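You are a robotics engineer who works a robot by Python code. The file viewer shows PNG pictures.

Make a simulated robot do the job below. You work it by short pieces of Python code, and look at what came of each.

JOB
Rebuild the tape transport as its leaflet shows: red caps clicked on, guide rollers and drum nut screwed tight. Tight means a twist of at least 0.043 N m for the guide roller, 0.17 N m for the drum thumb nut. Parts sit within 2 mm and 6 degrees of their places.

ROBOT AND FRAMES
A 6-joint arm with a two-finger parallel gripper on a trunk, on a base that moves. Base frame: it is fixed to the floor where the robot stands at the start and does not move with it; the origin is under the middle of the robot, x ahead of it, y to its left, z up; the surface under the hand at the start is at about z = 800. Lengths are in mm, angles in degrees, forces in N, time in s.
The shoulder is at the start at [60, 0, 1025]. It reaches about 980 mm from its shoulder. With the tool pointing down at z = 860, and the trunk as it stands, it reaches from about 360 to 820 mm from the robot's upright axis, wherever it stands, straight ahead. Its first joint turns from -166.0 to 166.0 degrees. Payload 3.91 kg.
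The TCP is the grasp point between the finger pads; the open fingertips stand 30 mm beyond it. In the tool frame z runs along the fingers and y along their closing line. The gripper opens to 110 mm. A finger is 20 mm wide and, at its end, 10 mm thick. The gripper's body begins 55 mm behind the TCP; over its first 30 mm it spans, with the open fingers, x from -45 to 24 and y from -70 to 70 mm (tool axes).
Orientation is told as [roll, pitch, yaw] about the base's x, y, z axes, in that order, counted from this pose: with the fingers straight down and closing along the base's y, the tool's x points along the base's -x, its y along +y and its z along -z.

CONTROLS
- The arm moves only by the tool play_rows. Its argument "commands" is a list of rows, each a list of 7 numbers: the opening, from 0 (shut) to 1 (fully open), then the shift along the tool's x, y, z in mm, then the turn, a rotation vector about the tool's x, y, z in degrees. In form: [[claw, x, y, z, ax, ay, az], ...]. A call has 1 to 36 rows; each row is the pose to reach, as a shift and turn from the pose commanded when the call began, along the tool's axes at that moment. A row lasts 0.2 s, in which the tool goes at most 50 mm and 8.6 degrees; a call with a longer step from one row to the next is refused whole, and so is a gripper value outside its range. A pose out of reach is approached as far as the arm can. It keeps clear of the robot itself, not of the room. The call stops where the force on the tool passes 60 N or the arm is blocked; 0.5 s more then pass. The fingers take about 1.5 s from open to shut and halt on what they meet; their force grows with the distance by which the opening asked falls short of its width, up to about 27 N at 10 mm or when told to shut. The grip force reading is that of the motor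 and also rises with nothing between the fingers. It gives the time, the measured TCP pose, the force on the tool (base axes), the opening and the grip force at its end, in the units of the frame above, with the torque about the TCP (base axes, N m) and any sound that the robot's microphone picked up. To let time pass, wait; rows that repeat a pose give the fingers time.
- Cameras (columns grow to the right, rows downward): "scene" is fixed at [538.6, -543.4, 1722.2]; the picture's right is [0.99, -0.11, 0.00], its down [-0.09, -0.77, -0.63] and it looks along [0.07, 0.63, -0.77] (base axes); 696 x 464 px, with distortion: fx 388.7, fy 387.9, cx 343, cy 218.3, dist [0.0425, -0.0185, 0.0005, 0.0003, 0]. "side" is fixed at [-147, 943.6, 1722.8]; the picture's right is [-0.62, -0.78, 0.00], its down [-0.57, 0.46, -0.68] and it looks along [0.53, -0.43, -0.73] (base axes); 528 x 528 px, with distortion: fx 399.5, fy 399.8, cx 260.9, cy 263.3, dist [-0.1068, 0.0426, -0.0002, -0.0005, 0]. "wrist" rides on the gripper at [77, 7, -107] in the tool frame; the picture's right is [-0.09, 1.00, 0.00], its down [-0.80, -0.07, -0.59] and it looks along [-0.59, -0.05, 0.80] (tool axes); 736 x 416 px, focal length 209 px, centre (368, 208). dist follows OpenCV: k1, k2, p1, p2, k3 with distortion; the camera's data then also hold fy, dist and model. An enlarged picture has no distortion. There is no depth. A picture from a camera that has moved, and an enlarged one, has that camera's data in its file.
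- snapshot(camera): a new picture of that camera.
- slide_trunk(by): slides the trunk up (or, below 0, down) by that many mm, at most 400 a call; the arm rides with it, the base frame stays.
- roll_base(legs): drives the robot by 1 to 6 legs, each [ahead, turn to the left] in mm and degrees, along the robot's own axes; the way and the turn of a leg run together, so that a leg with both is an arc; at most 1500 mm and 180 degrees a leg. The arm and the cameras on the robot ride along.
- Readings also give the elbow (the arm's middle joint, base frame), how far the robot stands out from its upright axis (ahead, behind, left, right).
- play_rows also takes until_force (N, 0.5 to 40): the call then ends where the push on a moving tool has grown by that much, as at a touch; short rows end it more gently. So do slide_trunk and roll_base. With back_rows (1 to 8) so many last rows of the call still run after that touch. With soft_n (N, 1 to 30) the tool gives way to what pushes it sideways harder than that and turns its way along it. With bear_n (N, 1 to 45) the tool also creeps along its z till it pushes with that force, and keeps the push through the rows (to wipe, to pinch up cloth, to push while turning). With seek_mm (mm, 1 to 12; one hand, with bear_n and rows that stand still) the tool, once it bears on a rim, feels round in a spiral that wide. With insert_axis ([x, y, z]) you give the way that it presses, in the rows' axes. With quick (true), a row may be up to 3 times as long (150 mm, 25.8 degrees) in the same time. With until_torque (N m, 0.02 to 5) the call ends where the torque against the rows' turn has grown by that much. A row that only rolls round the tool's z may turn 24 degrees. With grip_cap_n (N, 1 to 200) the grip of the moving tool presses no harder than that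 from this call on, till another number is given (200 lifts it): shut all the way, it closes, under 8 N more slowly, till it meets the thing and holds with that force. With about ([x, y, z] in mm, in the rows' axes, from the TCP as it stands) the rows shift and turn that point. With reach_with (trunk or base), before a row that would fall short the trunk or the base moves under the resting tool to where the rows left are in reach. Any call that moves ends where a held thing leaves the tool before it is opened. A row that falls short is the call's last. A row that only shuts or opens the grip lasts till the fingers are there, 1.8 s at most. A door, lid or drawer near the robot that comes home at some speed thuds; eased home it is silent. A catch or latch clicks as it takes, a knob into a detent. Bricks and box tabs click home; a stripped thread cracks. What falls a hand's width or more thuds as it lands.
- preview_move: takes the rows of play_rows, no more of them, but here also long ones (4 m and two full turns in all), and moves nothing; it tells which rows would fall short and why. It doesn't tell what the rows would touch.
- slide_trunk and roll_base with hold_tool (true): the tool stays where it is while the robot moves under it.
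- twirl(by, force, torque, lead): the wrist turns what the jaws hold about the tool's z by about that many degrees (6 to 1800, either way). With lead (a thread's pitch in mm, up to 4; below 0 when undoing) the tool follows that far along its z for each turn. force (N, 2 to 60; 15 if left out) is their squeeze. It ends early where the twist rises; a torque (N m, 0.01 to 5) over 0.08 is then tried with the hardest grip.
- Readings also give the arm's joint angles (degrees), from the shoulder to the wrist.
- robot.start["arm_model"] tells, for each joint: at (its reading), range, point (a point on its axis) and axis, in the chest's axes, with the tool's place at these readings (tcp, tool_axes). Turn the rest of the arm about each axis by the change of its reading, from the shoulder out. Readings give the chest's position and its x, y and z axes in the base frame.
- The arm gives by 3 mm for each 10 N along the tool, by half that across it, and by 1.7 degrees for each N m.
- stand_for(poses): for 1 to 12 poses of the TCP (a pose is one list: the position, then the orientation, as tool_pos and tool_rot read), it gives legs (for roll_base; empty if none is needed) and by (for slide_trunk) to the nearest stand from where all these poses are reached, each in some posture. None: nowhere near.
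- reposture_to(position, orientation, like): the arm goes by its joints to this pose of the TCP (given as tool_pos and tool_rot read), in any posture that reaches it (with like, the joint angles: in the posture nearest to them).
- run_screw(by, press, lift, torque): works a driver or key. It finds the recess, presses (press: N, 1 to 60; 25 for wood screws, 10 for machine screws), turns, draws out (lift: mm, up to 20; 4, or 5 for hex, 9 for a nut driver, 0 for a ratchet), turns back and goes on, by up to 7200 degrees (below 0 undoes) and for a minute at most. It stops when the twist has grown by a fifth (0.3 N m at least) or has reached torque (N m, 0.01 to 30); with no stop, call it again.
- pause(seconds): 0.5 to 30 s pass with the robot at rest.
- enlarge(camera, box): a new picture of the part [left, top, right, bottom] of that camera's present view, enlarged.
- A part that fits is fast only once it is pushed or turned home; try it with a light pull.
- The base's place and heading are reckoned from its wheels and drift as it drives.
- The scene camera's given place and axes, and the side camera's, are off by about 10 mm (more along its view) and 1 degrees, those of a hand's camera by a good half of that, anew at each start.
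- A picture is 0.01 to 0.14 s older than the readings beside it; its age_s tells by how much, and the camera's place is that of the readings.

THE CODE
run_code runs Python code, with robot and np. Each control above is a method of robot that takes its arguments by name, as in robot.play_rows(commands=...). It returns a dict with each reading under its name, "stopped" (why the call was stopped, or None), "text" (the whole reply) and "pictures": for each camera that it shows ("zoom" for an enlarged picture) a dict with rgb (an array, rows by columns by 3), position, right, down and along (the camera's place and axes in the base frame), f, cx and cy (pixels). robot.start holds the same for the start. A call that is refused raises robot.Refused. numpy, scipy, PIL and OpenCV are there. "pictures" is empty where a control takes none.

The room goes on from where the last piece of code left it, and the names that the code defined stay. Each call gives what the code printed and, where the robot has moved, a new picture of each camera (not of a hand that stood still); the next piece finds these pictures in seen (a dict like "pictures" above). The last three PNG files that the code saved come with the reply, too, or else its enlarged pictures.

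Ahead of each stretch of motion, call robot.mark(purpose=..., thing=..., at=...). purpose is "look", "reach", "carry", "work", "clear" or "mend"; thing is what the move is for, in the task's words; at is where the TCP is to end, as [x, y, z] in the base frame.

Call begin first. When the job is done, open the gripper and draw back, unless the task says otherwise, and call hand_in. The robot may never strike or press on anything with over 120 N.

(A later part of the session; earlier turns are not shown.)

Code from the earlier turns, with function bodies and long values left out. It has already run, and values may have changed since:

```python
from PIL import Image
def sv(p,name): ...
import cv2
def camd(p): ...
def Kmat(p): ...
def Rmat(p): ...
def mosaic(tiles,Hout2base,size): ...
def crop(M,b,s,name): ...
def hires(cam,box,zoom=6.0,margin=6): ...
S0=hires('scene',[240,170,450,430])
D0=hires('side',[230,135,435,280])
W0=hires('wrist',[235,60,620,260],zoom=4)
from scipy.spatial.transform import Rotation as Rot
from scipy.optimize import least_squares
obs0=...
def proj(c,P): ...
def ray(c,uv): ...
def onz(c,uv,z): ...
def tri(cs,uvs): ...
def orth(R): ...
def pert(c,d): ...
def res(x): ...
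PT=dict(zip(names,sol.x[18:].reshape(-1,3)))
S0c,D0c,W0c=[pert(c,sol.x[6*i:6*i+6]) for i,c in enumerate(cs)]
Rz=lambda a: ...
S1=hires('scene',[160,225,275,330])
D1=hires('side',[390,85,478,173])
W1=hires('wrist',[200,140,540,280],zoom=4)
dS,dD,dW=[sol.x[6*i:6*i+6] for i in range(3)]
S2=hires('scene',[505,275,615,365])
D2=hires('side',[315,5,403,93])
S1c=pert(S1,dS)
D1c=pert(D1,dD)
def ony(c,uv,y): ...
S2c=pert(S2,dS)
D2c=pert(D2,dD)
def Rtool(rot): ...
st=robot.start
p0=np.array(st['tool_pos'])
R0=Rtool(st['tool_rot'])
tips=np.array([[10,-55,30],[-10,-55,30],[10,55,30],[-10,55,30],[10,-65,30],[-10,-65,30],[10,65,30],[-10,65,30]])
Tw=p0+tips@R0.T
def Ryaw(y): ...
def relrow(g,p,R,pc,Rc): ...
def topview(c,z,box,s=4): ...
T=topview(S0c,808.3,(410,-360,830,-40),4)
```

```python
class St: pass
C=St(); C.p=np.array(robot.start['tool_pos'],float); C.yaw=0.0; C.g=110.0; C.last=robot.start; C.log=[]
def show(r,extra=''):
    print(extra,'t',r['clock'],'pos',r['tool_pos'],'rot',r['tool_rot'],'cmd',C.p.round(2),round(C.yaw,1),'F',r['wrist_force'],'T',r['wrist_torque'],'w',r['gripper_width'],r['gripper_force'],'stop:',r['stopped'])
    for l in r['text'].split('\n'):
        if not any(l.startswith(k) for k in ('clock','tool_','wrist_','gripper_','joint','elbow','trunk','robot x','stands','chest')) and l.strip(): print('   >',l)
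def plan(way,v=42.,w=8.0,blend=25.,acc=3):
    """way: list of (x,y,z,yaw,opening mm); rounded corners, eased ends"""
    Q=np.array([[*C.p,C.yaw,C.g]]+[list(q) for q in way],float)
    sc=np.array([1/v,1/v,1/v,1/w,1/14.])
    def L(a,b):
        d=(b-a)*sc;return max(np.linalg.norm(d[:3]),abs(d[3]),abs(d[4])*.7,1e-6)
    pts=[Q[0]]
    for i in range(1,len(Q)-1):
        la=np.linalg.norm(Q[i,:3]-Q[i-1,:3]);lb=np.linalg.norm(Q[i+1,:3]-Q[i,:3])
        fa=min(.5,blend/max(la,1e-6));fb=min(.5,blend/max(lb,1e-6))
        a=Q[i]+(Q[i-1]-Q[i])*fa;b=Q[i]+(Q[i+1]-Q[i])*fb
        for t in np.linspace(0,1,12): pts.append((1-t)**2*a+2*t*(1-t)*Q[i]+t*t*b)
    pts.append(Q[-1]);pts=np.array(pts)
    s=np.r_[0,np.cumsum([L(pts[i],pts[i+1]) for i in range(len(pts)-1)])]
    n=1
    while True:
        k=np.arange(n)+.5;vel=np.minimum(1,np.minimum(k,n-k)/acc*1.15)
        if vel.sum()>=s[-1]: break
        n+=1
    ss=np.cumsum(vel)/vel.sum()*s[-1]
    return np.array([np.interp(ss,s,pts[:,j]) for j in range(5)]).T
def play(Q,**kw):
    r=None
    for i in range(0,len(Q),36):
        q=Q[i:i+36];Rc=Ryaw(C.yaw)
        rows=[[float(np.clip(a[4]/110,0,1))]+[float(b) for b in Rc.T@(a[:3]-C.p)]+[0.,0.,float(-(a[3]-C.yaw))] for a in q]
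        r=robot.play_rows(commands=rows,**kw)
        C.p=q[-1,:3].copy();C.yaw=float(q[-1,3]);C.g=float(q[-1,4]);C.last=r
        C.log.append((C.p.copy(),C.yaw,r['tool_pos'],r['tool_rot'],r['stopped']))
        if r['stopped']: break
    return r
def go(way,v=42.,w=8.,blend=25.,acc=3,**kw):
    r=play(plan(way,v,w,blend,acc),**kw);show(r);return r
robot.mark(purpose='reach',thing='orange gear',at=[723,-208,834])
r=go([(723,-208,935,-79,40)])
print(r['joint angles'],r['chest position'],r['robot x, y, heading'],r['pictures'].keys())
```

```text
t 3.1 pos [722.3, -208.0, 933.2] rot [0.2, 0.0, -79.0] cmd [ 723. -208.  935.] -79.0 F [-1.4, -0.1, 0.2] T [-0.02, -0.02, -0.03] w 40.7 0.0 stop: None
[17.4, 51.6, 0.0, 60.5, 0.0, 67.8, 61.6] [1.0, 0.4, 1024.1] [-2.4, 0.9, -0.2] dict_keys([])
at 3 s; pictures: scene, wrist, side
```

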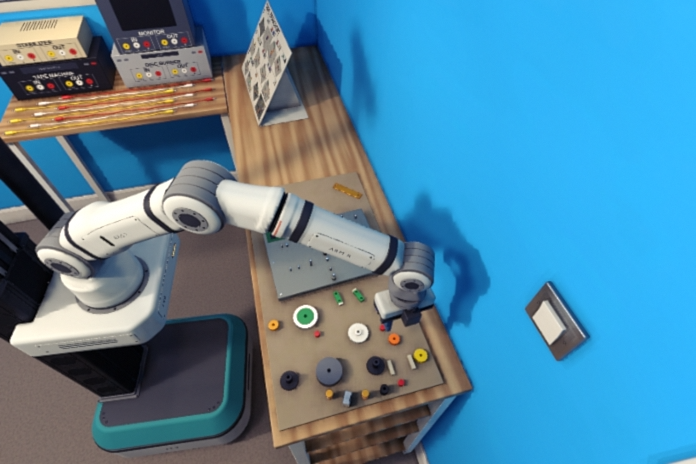

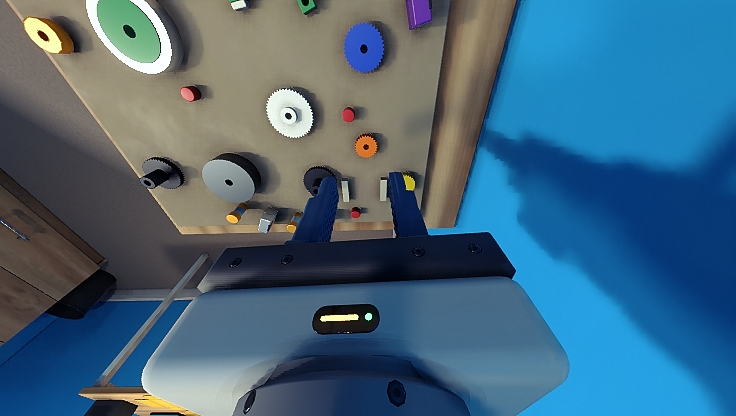

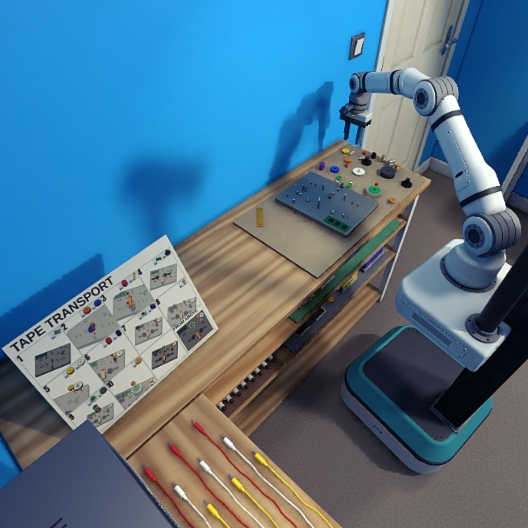

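```python
W2=hires('wrist',[15,0,470,250],zoom=4); sv(W2,'W2.png')
S3=hires('scene',[345,275,460,352]); D3=hires('side',[315,85,403,173])
def side_by_side(ims,name):
    im=Image.new('RGB',(sum(a.shape[1] for a in ims),max(a.shape[0] for a in ims)));x=0
    for a in ims: im.paste(Image.fromarray(a),(x,0));x+=a.shape[1]
    im.save(name)
side_by_side([S3['rgb'],D3['rgb']],'sd.png');print(S3['rgb'].shape)
r2=C.last
print(Rtool(r2['tool_rot']).T@(W2['position']-r2['tool_pos']), (Rmat(W2)@Rtool(r2['tool_rot'])).round(4).tolist(),(Rmat(W0)@R0).round(4).tolist())
print(W2['position'],W2['cx'],W2['cy'],W0['position'],robot.start['pictures']['wrist']['position'])
```

```text
(461, 697, 3)
[  79.63    8.41 -106.47] [[-0.0879, 0.996, 0.0006], [-0.8005, -0.0702, -0.5952], [-0.5929, -0.0527, 0.8036]] [[-0.0863, 0.9963, 0.0006], [-0.8013, -0.069, -0.5942], [-0.592, -0.0518, 0.8043]]
[ 715.  -128.3 1039.7] 1412.0 832.0 [ 328.8 -137.9 1174.2] [ 328.8 -137.9 1174.2]
at 3 s; pictures: W2.png, sd.png
```

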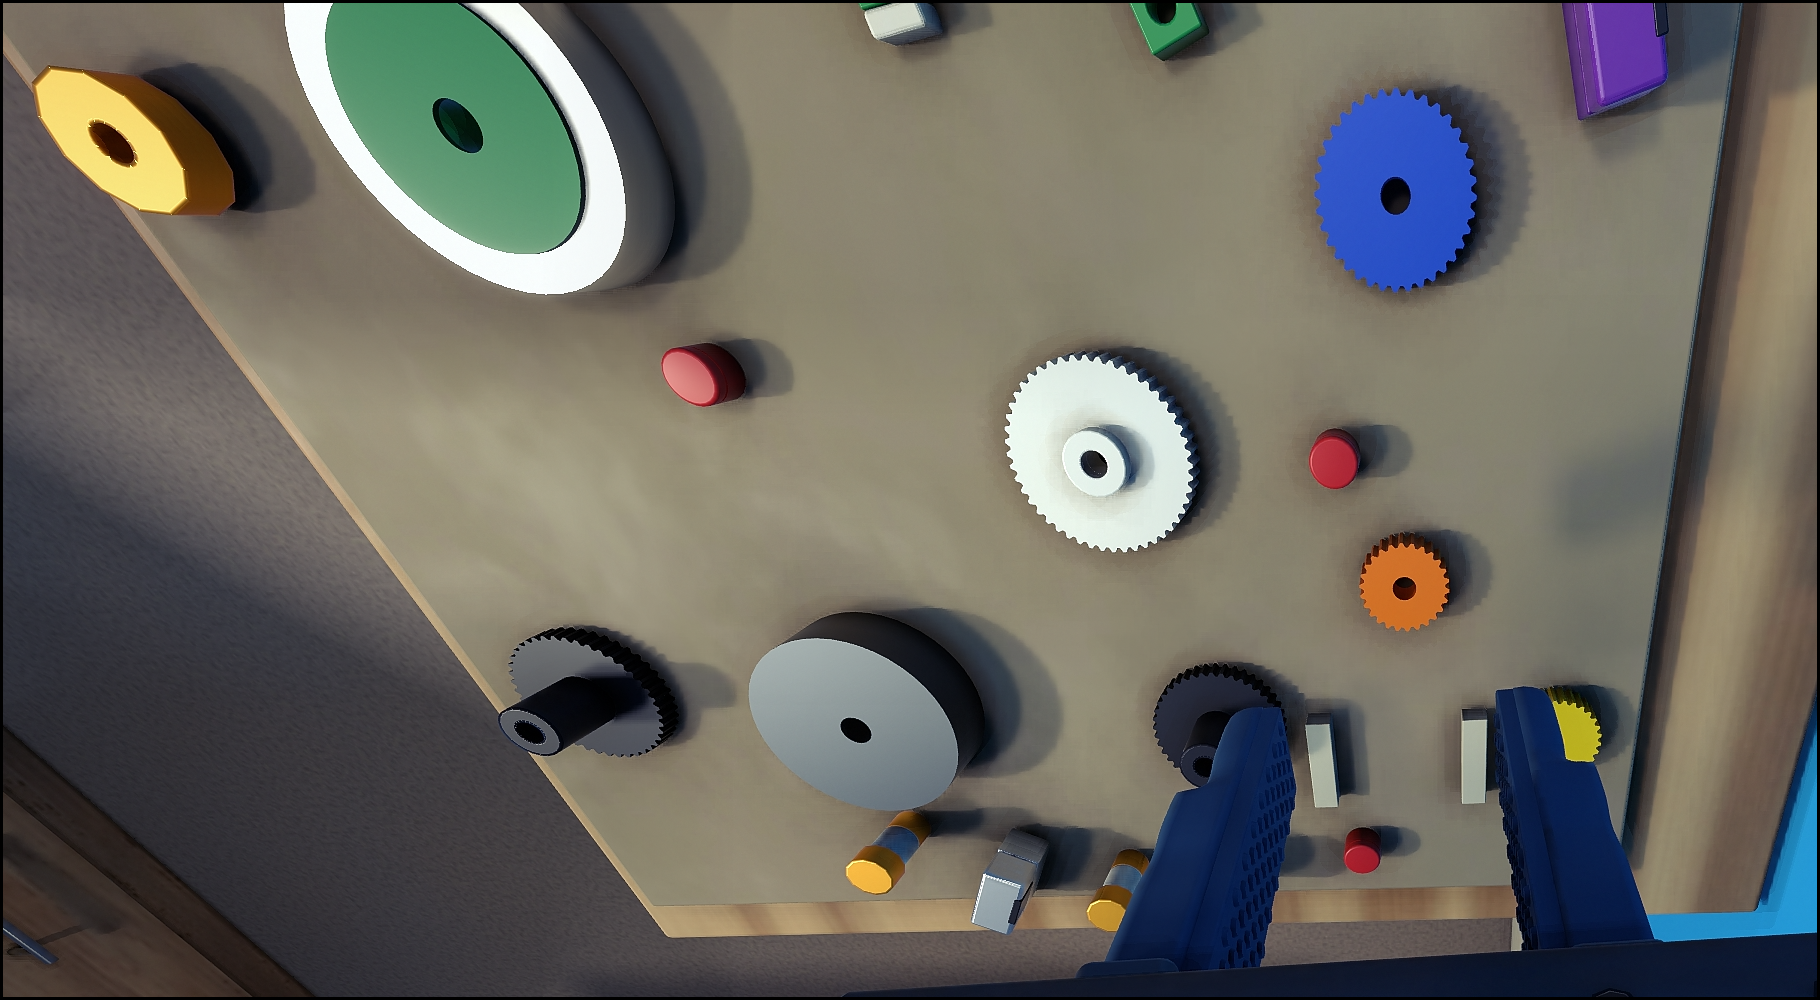

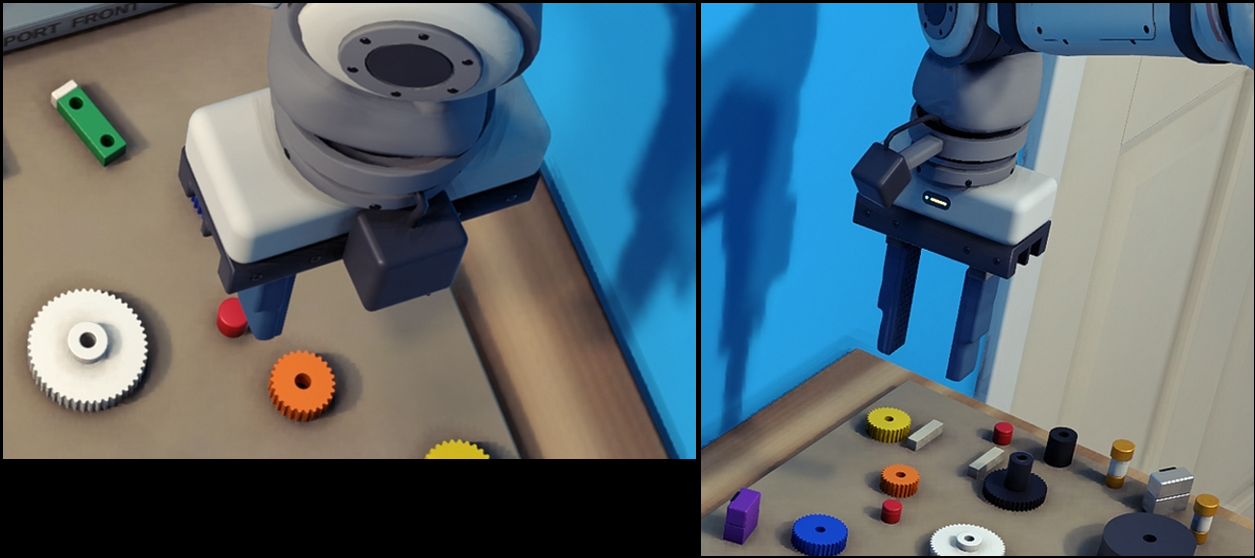

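```python
from scipy.ndimage import map_coordinates, gaussian_filter1d
def samp(c,P):
    uv=proj(c,P.reshape(-1,3))-.5
    im=c['rgb']
    o=cv2.remap(im,uv[:,0].reshape(P.shape[:2]).astype(np.float32),uv[:,1].reshape(P.shape[:2]).astype(np.float32),cv2.INTER_CUBIC)
    return o.astype(float)
def circ(c,P,r,span=1.2,ang=None,it=3,fixr=False,search=0):
    """refine a level circle at height P[2]; returns centre (3D on that plane), radius, rms, inlier share"""
    P=np.array(P,float)
    a=np.linspace(0,2*np.pi,72,endpoint=False) if ang is None else np.radians(ang)
    D=np.c_[np.cos(a),np.sin(a),0*a]
    if search:
        best=(-1,None);g=np.arange(-search,search+.01,.3)
        G=np.array([[x,y,0] for x in g for y in g])
        A=samp(c,P+G[:,None,:]+D[None]*(r-.45));B=samp(c,P+G[:,None,:]+D[None]*(r+.45))
        sc=np.sqrt(np.linalg.norm(A-B,axis=2)).mean(1);P=P+G[sc.argmax()]
    for k in range(it):
        sp=span if k==0 else span*.6
        rr=np.arange(-sp-.3,sp+.3,.04)+r
        I=samp(c,P+D[:,None,:]*rr[None,:,None])
        g=np.linalg.norm(gaussian_filter1d(np.sqrt(I+8),4,axis=1,order=1,mode='nearest'),axis=2)
        g[:,:6]=0;g[:,-6:]=0
        j=g.argmax(1);wt=g.max(1);wt=np.minimum(wt/np.percentile(wt,60),1);e=rr[j]
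        f=lambda x:(e-(r if fixr else x[2])-D[:,0]*x[0]-D[:,1]*x[1])*wt
        s=least_squares(f,[0,0,r],loss='cauchy',f_scale=.1)
        P=P+[s.x[0],s.x[1],0]
        if not fixr: r=s.x[2]
    return P,r,np.median(abs(s.fun)),np.mean(abs(s.fun)<.2)
RAD=dict(R1=3,R2=3,R3=3,R4=3,nut=3.5,udrum=4.3,ldrum=4.3,reelA=3.3,reelB=3.3,white=3.3,sh1=3.3,sh2=3.3,blue=3.3,orange=3.3,yellow=3.3,pinch=3.3,bA1=2.9,bA2=2.9,bB1=2.9,bB2=2.9,capA=5.7,capB=5.7,capC=5.7)
obsW2=dict(nut=(112,143),udrum=(458,125),ldrum=(855,730),reelA=(529,733),white=(1094,464),blue=(1395,195),orange=(1404,588),capA=(688,376),capB=(1333,462),capC=(1361,856))
OBS=[] # view,name,uv,sigma
VIEW={'S0':dict(c=S0,kind='S'),'D0':dict(c=D0,kind='D'),'W0':dict(c=W0,kind='W',r=robot.start,cmd=None),'W2':dict(c=W2,kind='W',r=r2,cmd=(np.array([723,-208,935.]),-79))}
thumbs=[]
def thumb(c,P,r,txt):
    uv=proj(c,P)[0];s=max(14,r*2.2*c['f']/np.linalg.norm(P-c['position']))
    k=60/s;Mx=np.array([[k,0,60-k*(uv[0]-.5)],[0,k,60-k*(uv[1]-.5)]])
    t=cv2.warpAffine(c['rgb'],Mx,(120,120),flags=cv2.INTER_CUBIC)
    a=np.linspace(0,2*np.pi,24,endpoint=False);q=(proj(c,P+r*np.c_[np.cos(a),np.sin(a),0*a])-uv)*k+60
    for u in q: t[int(np.clip(round(u[1]),0,119)),int(np.clip(round(u[0]),0,119))]=(255,0,255)
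    cv2.putText(t,txt,(1,10),0,.35,(255,255,0));return t
def sheet(th,name,n=12):
    th=list(th)+[np.zeros_like(th[0])]*(-len(th)%n)
    Image.fromarray(np.vstack([np.hstack(th[i:i+n]) for i in range(0,len(th),n)])).save(name)
def addobs(v,n,uv,cc):
    if n in RAD:
        P,r,e,q=circ(cc,onz(cc,np.array(uv)+.5,PT[n][2]),RAD[n])
        thumbs.append(thumb(cc,P,r,f'{v} {n} {r:.2f} {q:.1f}'))
        OBS.append((v,n,proj(cc,P)[0],(.3 if q>.8 else .7)*(2 if n[:3]=='cap' else 1)))
    else: OBS.append((v,n,np.array(uv)+.5,1.2))
for n,o in obs0.items():
    for v,uv,cc in zip(('S0','D0','W0'),o,(S0c,D0c,W0c)):
        if uv is not None: addobs(v,n,uv,cc)
for n,uv in obsW2.items(): addobs('W2',n,uv,pert(W2,np.zeros(6)))
sheet(thumbs,'th.png')
```

```text
at 3 s; pictures: th.png
```

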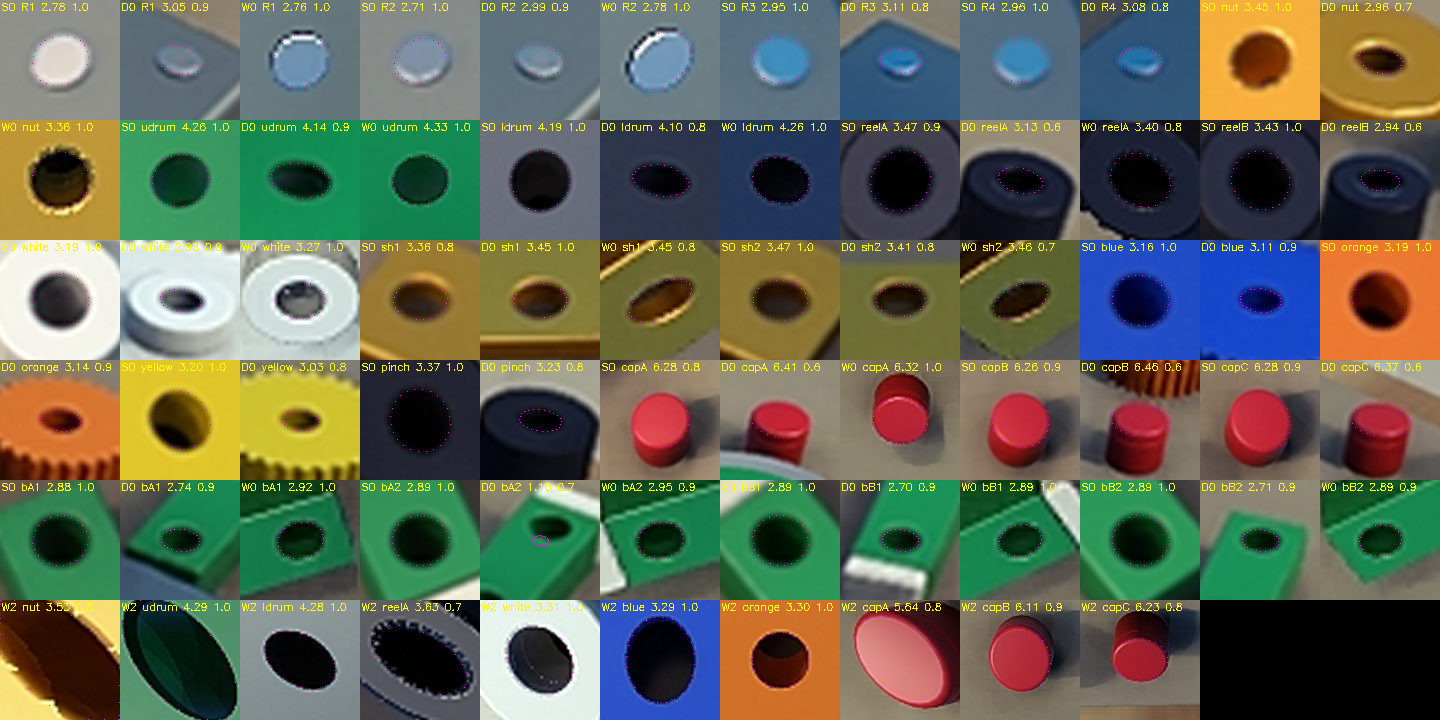

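```python
OBS=[o for o in OBS if not(o[0]=='D0' and o[1]=='bA2')]
def gcrop(c,cx,cy,h=70,k=3,gam=.6,step=20):
    im=c['rgb'] if isinstance(c,dict) else c
    x0,y0=int(cx-h),int(cy-h)
    Mx=np.array([[k,0,-k*x0+(k-1)/2],[0,k,-k*y0+(k-1)/2]],float)
    t=cv2.warpAffine(im,Mx,(int(2*h*k),int(2*h*k)),flags=cv2.INTER_CUBIC)
    t=(255*(t/255.)**gam).astype(np.uint8)
    for x in range(-(-x0//step)*step,x0+2*h,step):
        cv2.putText(t,str(x),(int((x-x0)*k)+2,10),0,.35,(255,255,0))
        for y in range(-(-y0//step)*step,y0+2*h,step): cv2.drawMarker(t,(int((x-x0)*k),int((y-y0)*k)),(255,255,0),cv2.MARKER_CROSS,5)
    for y in range(-(-y0//step)*step,y0+2*h,step): cv2.putText(t,str(y),(0,int((y-y0)*k)-2),0,.35,(255,255,0))
    return t
sheet([gcrop(W1,360,205),gcrop(W1,950,165),gcrop(W2,1270,750),gcrop(W2,1520,735),gcrop(D1,108,470,35,6,step=10),gcrop(D1,245,390,35,6,step=10),gcrop(D3,195,335,35,6,step=10),gcrop(D3,265,360,35,6,step=10),gcrop(S1,478,515,42,5,step=10),gcrop(S3,268,320,35,6,step=10)],'f.png',4)
```

```text
at 3 s; pictures: f.png
```

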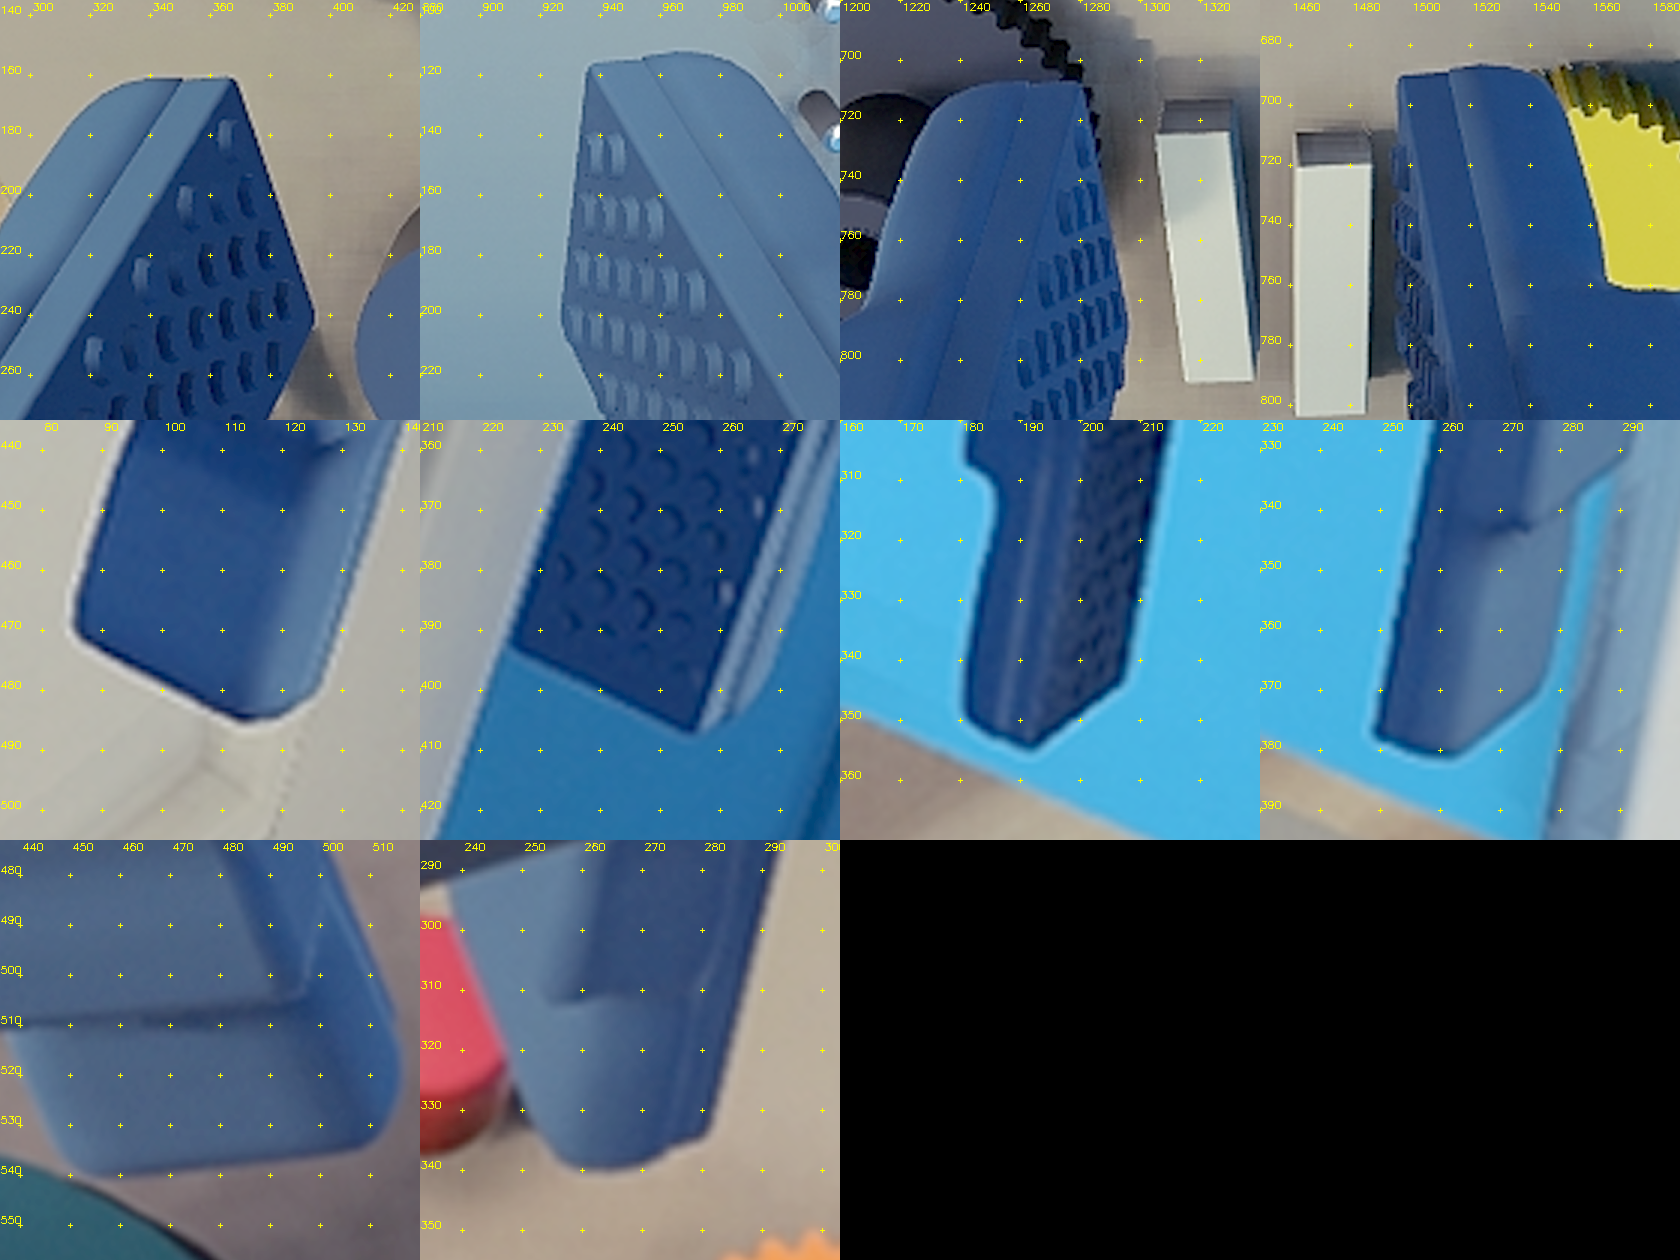

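```python
from scipy.sparse import lil_matrix
MN_R=orth((Rmat(W0)@R0+Rmat(W2)@Rtool(r2['tool_rot']))/2)  # camera axes in tool frame (nominal)
MN_p=np.array([77.,7,-107])
STATE={0:dict(r=robot.start,c=W0,cmd=None),1:dict(r=r2,c=W2,cmd=(np.array([723,-208,935.]),-79))}
VIEW={'S0':(S0,'S',None),'D0':(D0,'D',None),'W0':(W0,'W',0),'W2':(W2,'W',1),'W1':(W1,'W',0),'D1':(D1,'D',0),'D3':(D3,'D',1),'S3':(S3,'S',1)}
FING=[('W1',1,-1,(368,160.5)),('W1',-1,-1,(395.5,241.5)),('W1',1,1,(935.5,116.5)),('W1',-1,1,(926.5,206)),
('W2',1,-1,(1280.5,707.5)),('W2',-1,-1,(1296,790)),('W2',1,1,(1495.5,690)),
('D1',1,-1,(256,407.5)),('D1',-1,-1,(225,393.5)),('D3',1,1,(191.5,355)),('D3',-1,1,(207.5,343.5)),('D3',1,-1,(248.5,377.5)),('S3',-1,-1,(281,334.5))]
RV=lambda d:Rot.from_rotvec(np.radians(d)).as_matrix()
def withpose(c,p,R):
    o=dict(c);o['position']=p;o['right'],o['down'],o['along']=R;return o
X=dict(S=dS.copy(),D=dD.copy(),H=np.zeros(6),fing=np.array([10.,0,30]),mn=np.zeros(3),coff=np.zeros(3),fw=np.zeros(1))
for k in STATE: X[('T',k)]=np.zeros(6)
for n in PT: X[('P',n)]=PT[n].copy()
def toolpose(X,k):
    r=STATE[k]['r'];d=X[('T',k)];return np.array(r['tool_pos'])+d[:3],RV(d[3:])@Rtool(r['tool_rot'])
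def handcam(c,X,p,R):
    o=withpose(c,p+R@(MN_p+X['H'][:3]),MN_R@RV(X['H'][3:]).T@R.T);o['f']=c['f']*(1+X['fw'][0]/1000);return o
def camof(X,v):
    c,kind,k=VIEW[v]
    if kind!='W': return pert(c,X[kind])
    return handcam(c,X,*toolpose(X,k))
LEVEL=[['R1','R2','R3','R4'],['blue','orange','yellow'],['sh1','sh2'],['bA1','bA2','bB1','bB2'],['reelA','reelB']]
def BA(verbose=True):
    keys=list(X);sz=[len(X[k]) for k in keys];off=np.r_[0,np.cumsum(sz)]
    un=lambda x:{k:x[off[i]:off[i+1]] for i,k in enumerate(keys)}
    byv={}
    for o in OBS: byv.setdefault(o[0],[]).append(o)
    arr={v:([('P',o[1]) for o in l],np.array([o[2] for o in l]),np.array([o[3] for o in l])[:,None]) for v,l in byv.items()}
    def f(x,det=False):
        Y=un(x);cams={v:camof(Y,v) for v in VIEW};r=[];D={}
        for v,(ks,uv,sg) in arr.items():
            e=(proj(cams[v],np.array([Y[k] for k in ks]))-uv);D[v]=e;e=e/sg
            e=e/(1+(e**2).sum(1,keepdims=True)/9)**.25
            r.append(e.ravel())
        D['f']=[]
        for v,sx,sy,uv in FING:
            k=VIEW[v][2];p,R=toolpose(Y,k);w=STATE[k]['r']['gripper_width']
            e=proj(cams[v],p+R@np.array([sx*Y['fing'][0],sy*(w/2+Y['fing'][1]),Y['fing'][2]]))[0]-uv;D['f'].append(e);r.append(e/1.0)
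        for k,s in STATE.items():
            p,R=toolpose(Y,k);d=Y[('T',k)];r+= [d[:3]/.8,d[3:]/.12]
            r+=[(p+R@(MN_p+Y['mn'])-s['c']['position'])/.8,np.degrees(Rot.from_matrix(orth(Rmat(s['c'])).T@MN_R@R.T).as_rotvec())/.12]
            if s['cmd'] is not None: r+=[(p-s['cmd'][0]-Y['coff'])/.8]
        r+=[Y['S'][:3]/15,Y['S'][3:],Y['D'][:3]/15,Y['D'][3:],Y['H'][:3]/8,Y['H'][3:]/.7,(Y['fing']-[10,0,30])/[.5,.5,.3],Y['mn']/1.,Y['coff']/1.5,Y['fw']/.5]
        for g in LEVEL:
            z=np.array([Y[('P',n)][2] for n in g]);r.append((z-z.mean())/.1)
        return D if det else np.concatenate(r)
    s=least_squares(f,np.concatenate([X[k] for k in keys]),method='lm' ,x_scale=1.0)
    X.update({k:v.copy() for k,v in un(s.x).items()})
    cov=np.linalg.inv(s.jac.T@s.jac);sd=un(np.sqrt(np.diag(cov)))
    for k in keys:
        if k[0]=='P': PT[k[1]]=X[k]
    if verbose:
        print('rms',np.sqrt(np.mean(s.fun**2)))
        for k in keys:
            if k[0]!='P': print(k,X[k],'+-',sd[k])
        D=f(s.x,True)
        for v in byv:
            print(v,'med',np.median(np.linalg.norm(D[v],axis=1)).round(2),[(o[1],e.round(1).tolist()) for o,e in zip(byv[v],D[v]) if np.linalg.norm(e)>3*o[3]])
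        print('fing',np.round(D['f'],1).tolist())
    return sd
sd=BA()
for n in ('orange','blue','yellow','capB','R1','R4','p_or','matBR','matFR','sh1','bA1'): print(n,PT[n],sd[('P',n)])
```

```text
rms 0.4205305839716586
S [13.4  -9.7  -6.07 -0.16 -0.45 -0.51] +- [1.5  1.49 1.86 0.09 0.07 0.1 ]
D [-4.79  3.66  0.25  0.47  0.35 -0.01] +- [2.75 3.32 2.4  0.07 0.05 0.11]
H [  7.16   4.59 -10.91   0.08   0.57  -0.17] +- [0.33 0.32 0.53 0.09 0.09 0.09]
fing [ 9.86  0.81 30.01] +- [0.09 0.13 0.3 ]
mn [1.07 0.87 0.44] +- [0.59 0.6  0.62]
coff [-0.4   0.45 -1.06] +- [0.83 0.81 0.82]
fw [-0.04] +- [0.48]
('T', 0) [ 0.12  0.68 -0.39  0.03  0.04  0.04] +- [0.58 0.54 0.54 0.07 0.07 0.06]
('T', 1) [ 0.19  0.58  0.43 -0.06  0.02 -0.03] +- [0.56 0.52 0.52 0.07 0.07 0.06]
S0 med 0.21 []
D0 med 0.25 []
W0 med 0.32 []
W2 med 0.08 []
fing [[0.0, -0.7], [-0.0, 0.3], [0.5, 0.7], [-0.1, -1.2], [-0.3, -0.6], [0.7, 0.5], [-0.3, 0.8], [0.4, 0.3], [0.1, -0.9], [0.7, 0.5], [0.9, -0.2], [0.1, 0.5], [0.4, -0.1]]
orange [ 724.41 -206.25  817.8 ] [0.59 0.58 0.74]
blue [ 713.35 -117.79  817.8 ] [0.6  0.61 0.74]
yellow [ 777.21 -251.36  817.8 ] [0.68 0.64 0.74]
capB [ 702.65 -175.02  818.38] [0.58 0.57 0.83]
R1 [461.25 -63.21 830.67] [0.59 0.62 0.75]
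R4 [717.91  88.08 830.66] [0.81 0.9  0.76]
p_or [587.53  24.2  840.85] [0.79 0.91 1.01]
matBR [718.   379.82 805.97] [1.35 1.6  1.19]
matFR [ 815.7  -313.75  807.04] [0.89 0.82 1.18]
sh1 [644.19 317.19 811.6 ] [1.09 1.34 0.93]
bA1 [600.32 -70.95 816.69] [0.56 0.6  0.75]
at 3 s; pictures: none, as the robot has not moved
```

```python
ZP=830.66-1.0
PIN={'p_drum':(4,2,34),'p_yel':(3,2,12),'p_wh':(3,2,12),'p_e1':(2,1.5,8),'p_e2':(3,1.5,8),'p_a1':(2,1.5,8),'p_a2':(3,1.5,8),'p_cap':(2,2,24),'p_pinch':(3,2,23),
'p_b1':(6,1.5,11),'p_b2':(6,1.5,11),'p_or':(3,1.5,8),'p_bl':(3,1.5,8),'p_rL':(3,2,22),'p_rR':(3,2,22),'p_kL1':(2.5,1.5,9),'p_kL2':(2.5,1.5,9),'p_kR1':(2.5,1.5,9),'p_kR2':(2.5,1.5,9)}
def cyl(c,xy,r,z0,z1,span=1.2):
    """lateral position of an upright cylinder from its two outlines"""
    P=np.array([xy[0],xy[1],0.]);d=P-c['position'];d[2]=0;dist=np.linalg.norm(d);d/=dist;n=np.array([-d[1],d[0],0])
    zs=np.linspace(z0,z1,24);t=np.arange(-r-span-.4,r+span+.4,.03)
    I=samp(c,P+zs[:,None,None]*np.array([0,0,1.])+t[None,:,None]*n)
    g=np.linalg.norm(gaussian_filter1d(np.sqrt(I+8).mean(0),4,axis=0,order=1,mode='nearest'),axis=1)
    best=(-1,0,0)
    ia=np.where(abs(t+r)<span)[0];ib=np.where(abs(t-r)<span)[0]
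    Sx=np.sqrt(g[ia])[:,None]+np.sqrt(g[ib])[None];Wd=t[ib][None]-t[ia][:,None]
    Sx=np.where(abs(Wd-2*r)<.45,Sx,0);i,j=np.unravel_index(Sx.argmax(),Sx.shape)
    a,b=t[ia[i]],t[ib[j]];Q=P+n*(a+b)/2
    return Q,(b-a)/2,n,min(g[ia[i]],g[ib[j]])*100
def pinthumb(c,Q,r,n,z0,z1,txt):
    Pm=Q+[0,0,(z0+z1)/2];uv=proj(c,Pm)[0];s=max(np.linalg.norm(proj(c,Q+[0,0,z1+7])[0]-uv)*1.1,np.linalg.norm(proj(c,Pm+n*r*2)[0]-uv))
    k=60/s;t=cv2.warpAffine(c['rgb'],np.array([[k,0,60-k*(uv[0]-.5)],[0,k,60-k*(uv[1]-.5)]]),(120,120),flags=cv2.INTER_CUBIC)
    for sg in(-1,1):
        for u in (proj(c,np.array([Q+sg*r*n+[0,0,z] for z in np.linspace(z0,z1,5)]))-uv)*k+60: t[int(np.clip(round(u[1]),0,119)),int(np.clip(round(u[0]),0,119))]=(255,0,255)
    cv2.putText(t,txt,(1,10),0,.35,(255,255,0));return t
PINOBS=[]
def addpin(v,cc,n,sig=.4,th=None,span=1.2):
    r,a,b=PIN[n];Q,rr,nn,q=cyl(cc,PT[n],r,ZP+a,ZP+b,span)
    u0,u1=proj(cc,np.array([Q+[0,0,ZP+a],Q+[0,0,ZP+b]]));d=(u1-u0)/np.linalg.norm(u1-u0)
    if th is not None: th.append(pinthumb(cc,Q,rr,nn,ZP+a,ZP+b,f'{v} {n[2:]} {rr:.2f} {q:.0f}'))
    return (v,n,ZP+(a+b)/2,(u0+u1)/2,np.array([-d[1],d[0]]),sig,(Q-PT[n])@nn,q)
th=[]
for v in ('S0','D0','W0'):
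    cc=camof(X,v)
    for n in PIN:
        if v=='W0' and obs0[n][2] is None: continue
        PINOBS.append(addpin(v,cc,n,th=th))
sheet(th,'th.png')
cc=camof(X,'W2')
for n,r in (('ldrum',30),('udrum',30),('capA',6.2),('capB',6.2),('capC',6.2)):
    P=PT[n];d=cc['position']-P;a0=np.degrees(np.arctan2(d[1],d[0]));a=np.radians(a0+np.linspace(-35,35,15))
    zs=np.arange(803,813,.05)
    I=samp(cc,np.stack([P[0]+r*np.cos(a)[:,None]+0*zs,P[1]+r*np.sin(a)[:,None]+0*zs,0*a[:,None]+zs],2))
    g=np.linalg.norm(gaussian_filter1d(np.sqrt(I+8).mean(0),4,axis=0,order=1,mode='nearest'),axis=1)
    print(n,'top',P[2].round(2),'bottom',zs[g.argmax()].round(2))
print(circ(cc,PT['ldrum'],30)[:2],circ(cc,PT['udrum'],22)[:2])
```

```text
ldrum top 827.98 bottom 808.75
udrum top 824.46 bottom 809.3
capA top 818.59 bottom 807.4
capB top 818.38 bottom 805.85
capC top 818.37 bottom 807.65
(array([ 563.22, -263.96,  827.98]), np.float64(29.536780532531758)) (array([ 518.62, -127.22,  824.46]), np.float64(22.009157774462214))
at 3 s; pictures: th.png
```

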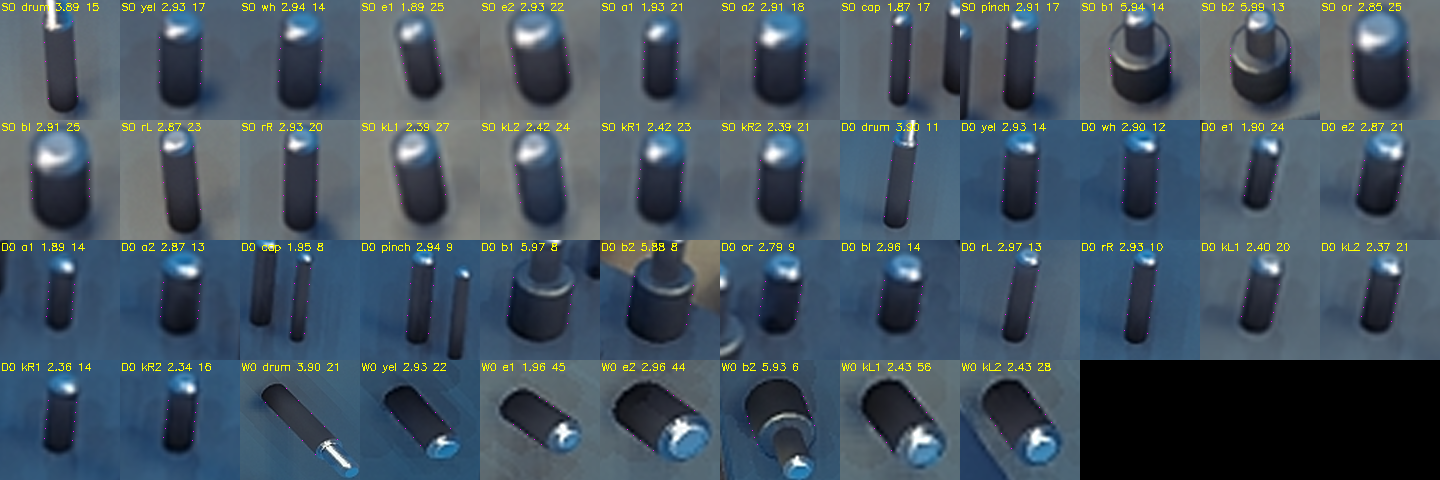

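```python
OBS=[(v,n,uv,2.5 if n[:2]=='p_' else s) for v,n,uv,s in OBS]
def BA(verbose=True):
    keys=list(X);sz=[len(X[k]) for k in keys];off=np.r_[0,np.cumsum(sz)]
    un=lambda x:{k:x[off[i]:off[i+1]] for i,k in enumerate(keys)}
    byv={};pv={}
    for o in OBS: byv.setdefault(o[0],[]).append(o)
    for o in PINOBS: pv.setdefault(o[0],[]).append(o)
    arr={v:([('P',o[1]) for o in l],np.array([o[2] for o in l]),np.array([o[3] for o in l])[:,None]) for v,l in byv.items()}
    par={v:([('P',o[1]) for o in l],np.array([o[2] for o in l]),np.array([o[3] for o in l]),np.array([o[4] for o in l]),np.array([o[5] for o in l])) for v,l in pv.items()}
    def f(x,det=False):
        Y=un(x);cams={v:camof(Y,v) for v in VIEW};r=[];D={}
        for v,(ks,uv,sg) in arr.items():
            e=(proj(cams[v],np.array([Y[k] for k in ks]))-uv);D[v]=e;e=e/sg
            r.append((e/(1+(e**2).sum(1,keepdims=True)/9)**.25).ravel())
        for v,(ks,z,uv,nn,sg) in par.items():
            P=np.array([Y[k] for k in ks]);P[:,2]=z
            e=((proj(cams[v],P)-uv)*nn).sum(1);D[v,'p']=e;e=e/sg;r.append(e/(1+e**2/9)**.25)
        D['f']=[]
        for v,sx,sy,uv in FING:
            k=VIEW[v][2];p,R=toolpose(Y,k);w=STATE[k]['r']['gripper_width']
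            e=proj(cams[v],p+R@np.array([sx*Y['fing'][0],sy*(w/2+Y['fing'][1]),Y['fing'][2]]))[0]-uv;D['f'].append(e);r.append(e/1.0)
        for k,s in STATE.items():
            p,R=toolpose(Y,k);d=Y[('T',k)];r+= [d[:3]/.8,d[3:]/.12]
            r+=[(p+R@(MN_p+Y['mn'])-s['c']['position'])/.8,np.degrees(Rot.from_matrix(orth(Rmat(s['c'])).T@MN_R@R.T).as_rotvec())/.12]
            if s['cmd'] is not None: r+=[(p-s['cmd'][0]-Y['coff'])/.6]
        r+=[Y['S'][:3]/15,Y['S'][3:],Y['D'][:3]/15,Y['D'][3:],Y['H'][:3]/8,Y['H'][3:]/.7,(Y['fing']-[10,0,30])/[.5,.5,.3],Y['mn']/1.,Y['coff']/1.5,Y['fw']/.5]
        for g in LEVEL:
            z=np.array([Y[('P',n)][2] for n in g]);r.append((z-z.mean())/.1)
        return D if det else np.concatenate(r)
    s=least_squares(f,np.concatenate([X[k] for k in keys]),method='lm' ,x_scale=1.0,ftol=1e-5)
    X.update({k:v.copy() for k,v in un(s.x).items()})
    cov=np.linalg.inv(s.jac.T@s.jac);sd=un(np.sqrt(np.diag(cov)))
    for k in keys:
        if k[0]=='P': PT[k[1]]=X[k]
    if verbose:
        print('rms',np.sqrt(np.mean(s.fun**2)))
        for k in keys:
            if k[0]!='P': print(k,X[k],'+-',sd[k])
        D=f(s.x,True)
        for v in byv: print(v,'med',np.median(np.linalg.norm(D[v],axis=1)).round(2),[(o[1],e.round(1).tolist()) for o,e in zip(byv[v],D[v]) if np.linalg.norm(e)>3*o[3]])
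        for v in pv: print(v,'pins med',np.median(abs(D[v,'p'])).round(2),[(o[1],e.round(1)) for o,e in zip(pv[v],D[v,'p']) if abs(e)>2.5*o[5]])
    return sd
sd=BA()
def platetable():
    global PC,PTH
    d=(PT['R3']-PT['R1'])+(PT['R4']-PT['R2']);PTH=np.degrees(np.arctan2(d[1],d[0]));PC=(PT['R2']+PT['R4'])/2
    print('plate',PC,PTH)
    for n in PT:
        if n[0]=='R' or n[:2]=='p_': print(n,Rz(-PTH)@(PT[n]-PC),end='; ')
    print()
platetable()
ZM=PT['orange'][2]-10
g=np.array([*PT['orange'][:2],ZM+2+30])-X['coff'];print(g)
r=go([(g[0],g[1],g[2]+40,-79,36),(*g,-79,36)],v=30)
```

```text
rms 0.3851759007691183
S [13.66 -9.35 -5.93 -0.18 -0.44 -0.51] +- [1.49 1.47 1.85 0.09 0.07 0.1 ]
D [-4.98  2.85  0.08  0.48  0.34  0.  ] +- [2.73 3.27 2.38 0.07 0.05 0.11]
H [  7.16   4.65 -10.84   0.09   0.56  -0.17] +- [0.33 0.32 0.53 0.09 0.09 0.09]
fing [ 9.86  0.79 30.01] +- [0.09 0.13 0.3 ]
mn [1.08 0.85 0.44] +- [0.59 0.6  0.62]
coff [-0.42  0.47 -1.16] +- [0.74 0.71 0.72]
fw [-0.03] +- [0.48]
('T', 0) [ 0.12  0.71 -0.4   0.02  0.04  0.04] +- [0.58 0.54 0.53 0.07 0.07 0.06]
('T', 1) [ 0.22  0.55  0.46 -0.05  0.02 -0.03] +- [0.56 0.52 0.52 0.07 0.07 0.06]
S0 med 0.38 []
D0 med 0.41 []
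W0 med 0.34 []
W2 med 0.08 []
S0 pins med 0.02 []
D0 pins med 0.02 []
W0 pins med 0.04 []
plate [580.14  61.42 830.71] 10.868921750243304
R1 [-140.24 -100.05    0.01]; R2 [-140.3    -0.03   -0.  ]; R3 [ 140.29 -100.11    0.03]; R4 [140.3    0.03   0.  ]; p_drum [ 0.16 58.23 45.96]; p_gL [-51.98  45.57   9.97]; p_gR [52.41 45.9   9.9 ]; p_yel [82.39 90.34 13.82]; p_wh [120.51  78.28  14.25]; p_e1 [-107.05   40.19    9.92]; p_e2 [-93.    40.21  10.78]; p_a1 [88.38 43.3   9.6 ]; p_a2 [102.47  43.24   9.83]; p_cap [87.92 12.24 26.26]; p_pinch [100.4   12.14  25.69]; p_b1 [  0.09 -15.88  21.8 ]; p_or [  0.1  -38.45  10.35]; p_bl [  0.17 -69.99  10.32]; p_b2 [  0.11 -98.02  21.31]; p_rL [-45.92 -39.8   24.81]; p_rR [ 46.23 -39.84  24.55]; p_kL1 [-101.03  -39.95   11.32]; p_kL2 [-78.96 -39.92  11.49]; p_kR2 [ 79.33 -40.02  10.98]; p_kR1 [101.4  -39.93  10.97]; 
[ 724.85 -206.77  840.99]
 t 4.8 pos [725.8, -205.4, 839.6] rot [-0.2, 0.0, -79.0] cmd [ 724.85 -206.77  840.99] -79.0 F [0.3, 0.4, 0.4] T [-0.01, -0.02, 0.01] w 35.7 0.0 stop: None
at 5 s; pictures: scene, wrist, side
```

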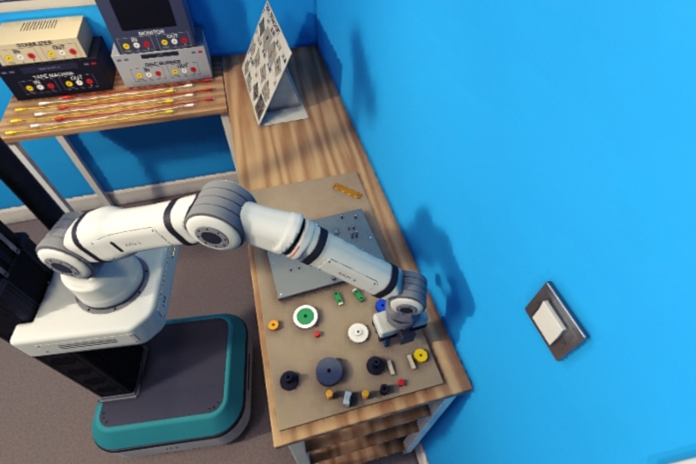

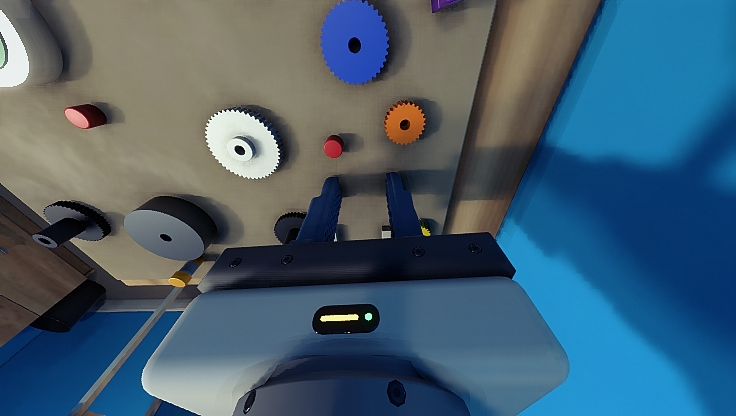

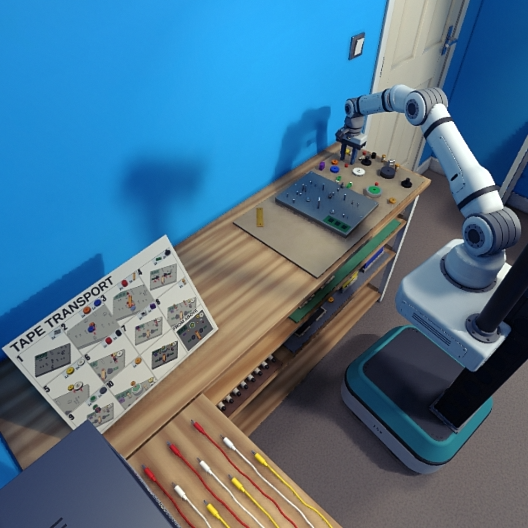

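```python
W3=hires('wrist',[15,0,500,290],zoom=3)
r3=C.last
cc=handcam(W3,X,np.array(r3['tool_pos']),Rtool(r3['tool_rot']))
im=W3['rgb'].copy()
for n in ('orange','blue','white','capB','capA','ldrum','reelA','yellow'):
    u=proj(cc,PT[n])[0];cv2.circle(im,(int(u[0]),int(u[1])),6,(255,0,255),2);cv2.putText(im,n,(int(u[0])+8,int(u[1])),0,.5,(255,0,255))
Image.fromarray(im).save('W3.png')
S4=hires('scene',[345,275,460,352]); D4=hires('side',[305,105,393,193])
side_by_side([S4['rgb'],D4['rgb']],'sd.png')
print(r3['text'],W3['position'])
```

```text
clock: 4.8
tool_pos: [725.8, -205.4, 839.6]
tool_rot: [-0.2, 0.0, -79.0]
wrist_force: [0.3, 0.4, 0.4]
wrist_torque: [-0.01, -0.02, 0.01]
gripper_width: 35.7
gripper_force: 0.0
joint angles: [17.2, 58.3, 0.0, 62.7, 0.0, 59.0, 61.8]
elbow: [402.4, -109.6, 1204.3]
joints allow a turn about the tool's z of: [110.0, -230.0]
trunk travel left (down, up): [-450.0, 160.0]
robot x, y, heading: [-2.4, 0.9, -0.2]
stands out: [785.0, 260.0, 263.0, 263.0]
chest position: [1.2, 0.3, 1024.0]
chest axes: [[1.0, 0.0, -0.0003], [0.0, 1.0, 0.0], [0.0003, 0.0, 1.0]] [ 719.5 -128.2  945.4]
at 5 s; pictures: W3.png, sd.png
```

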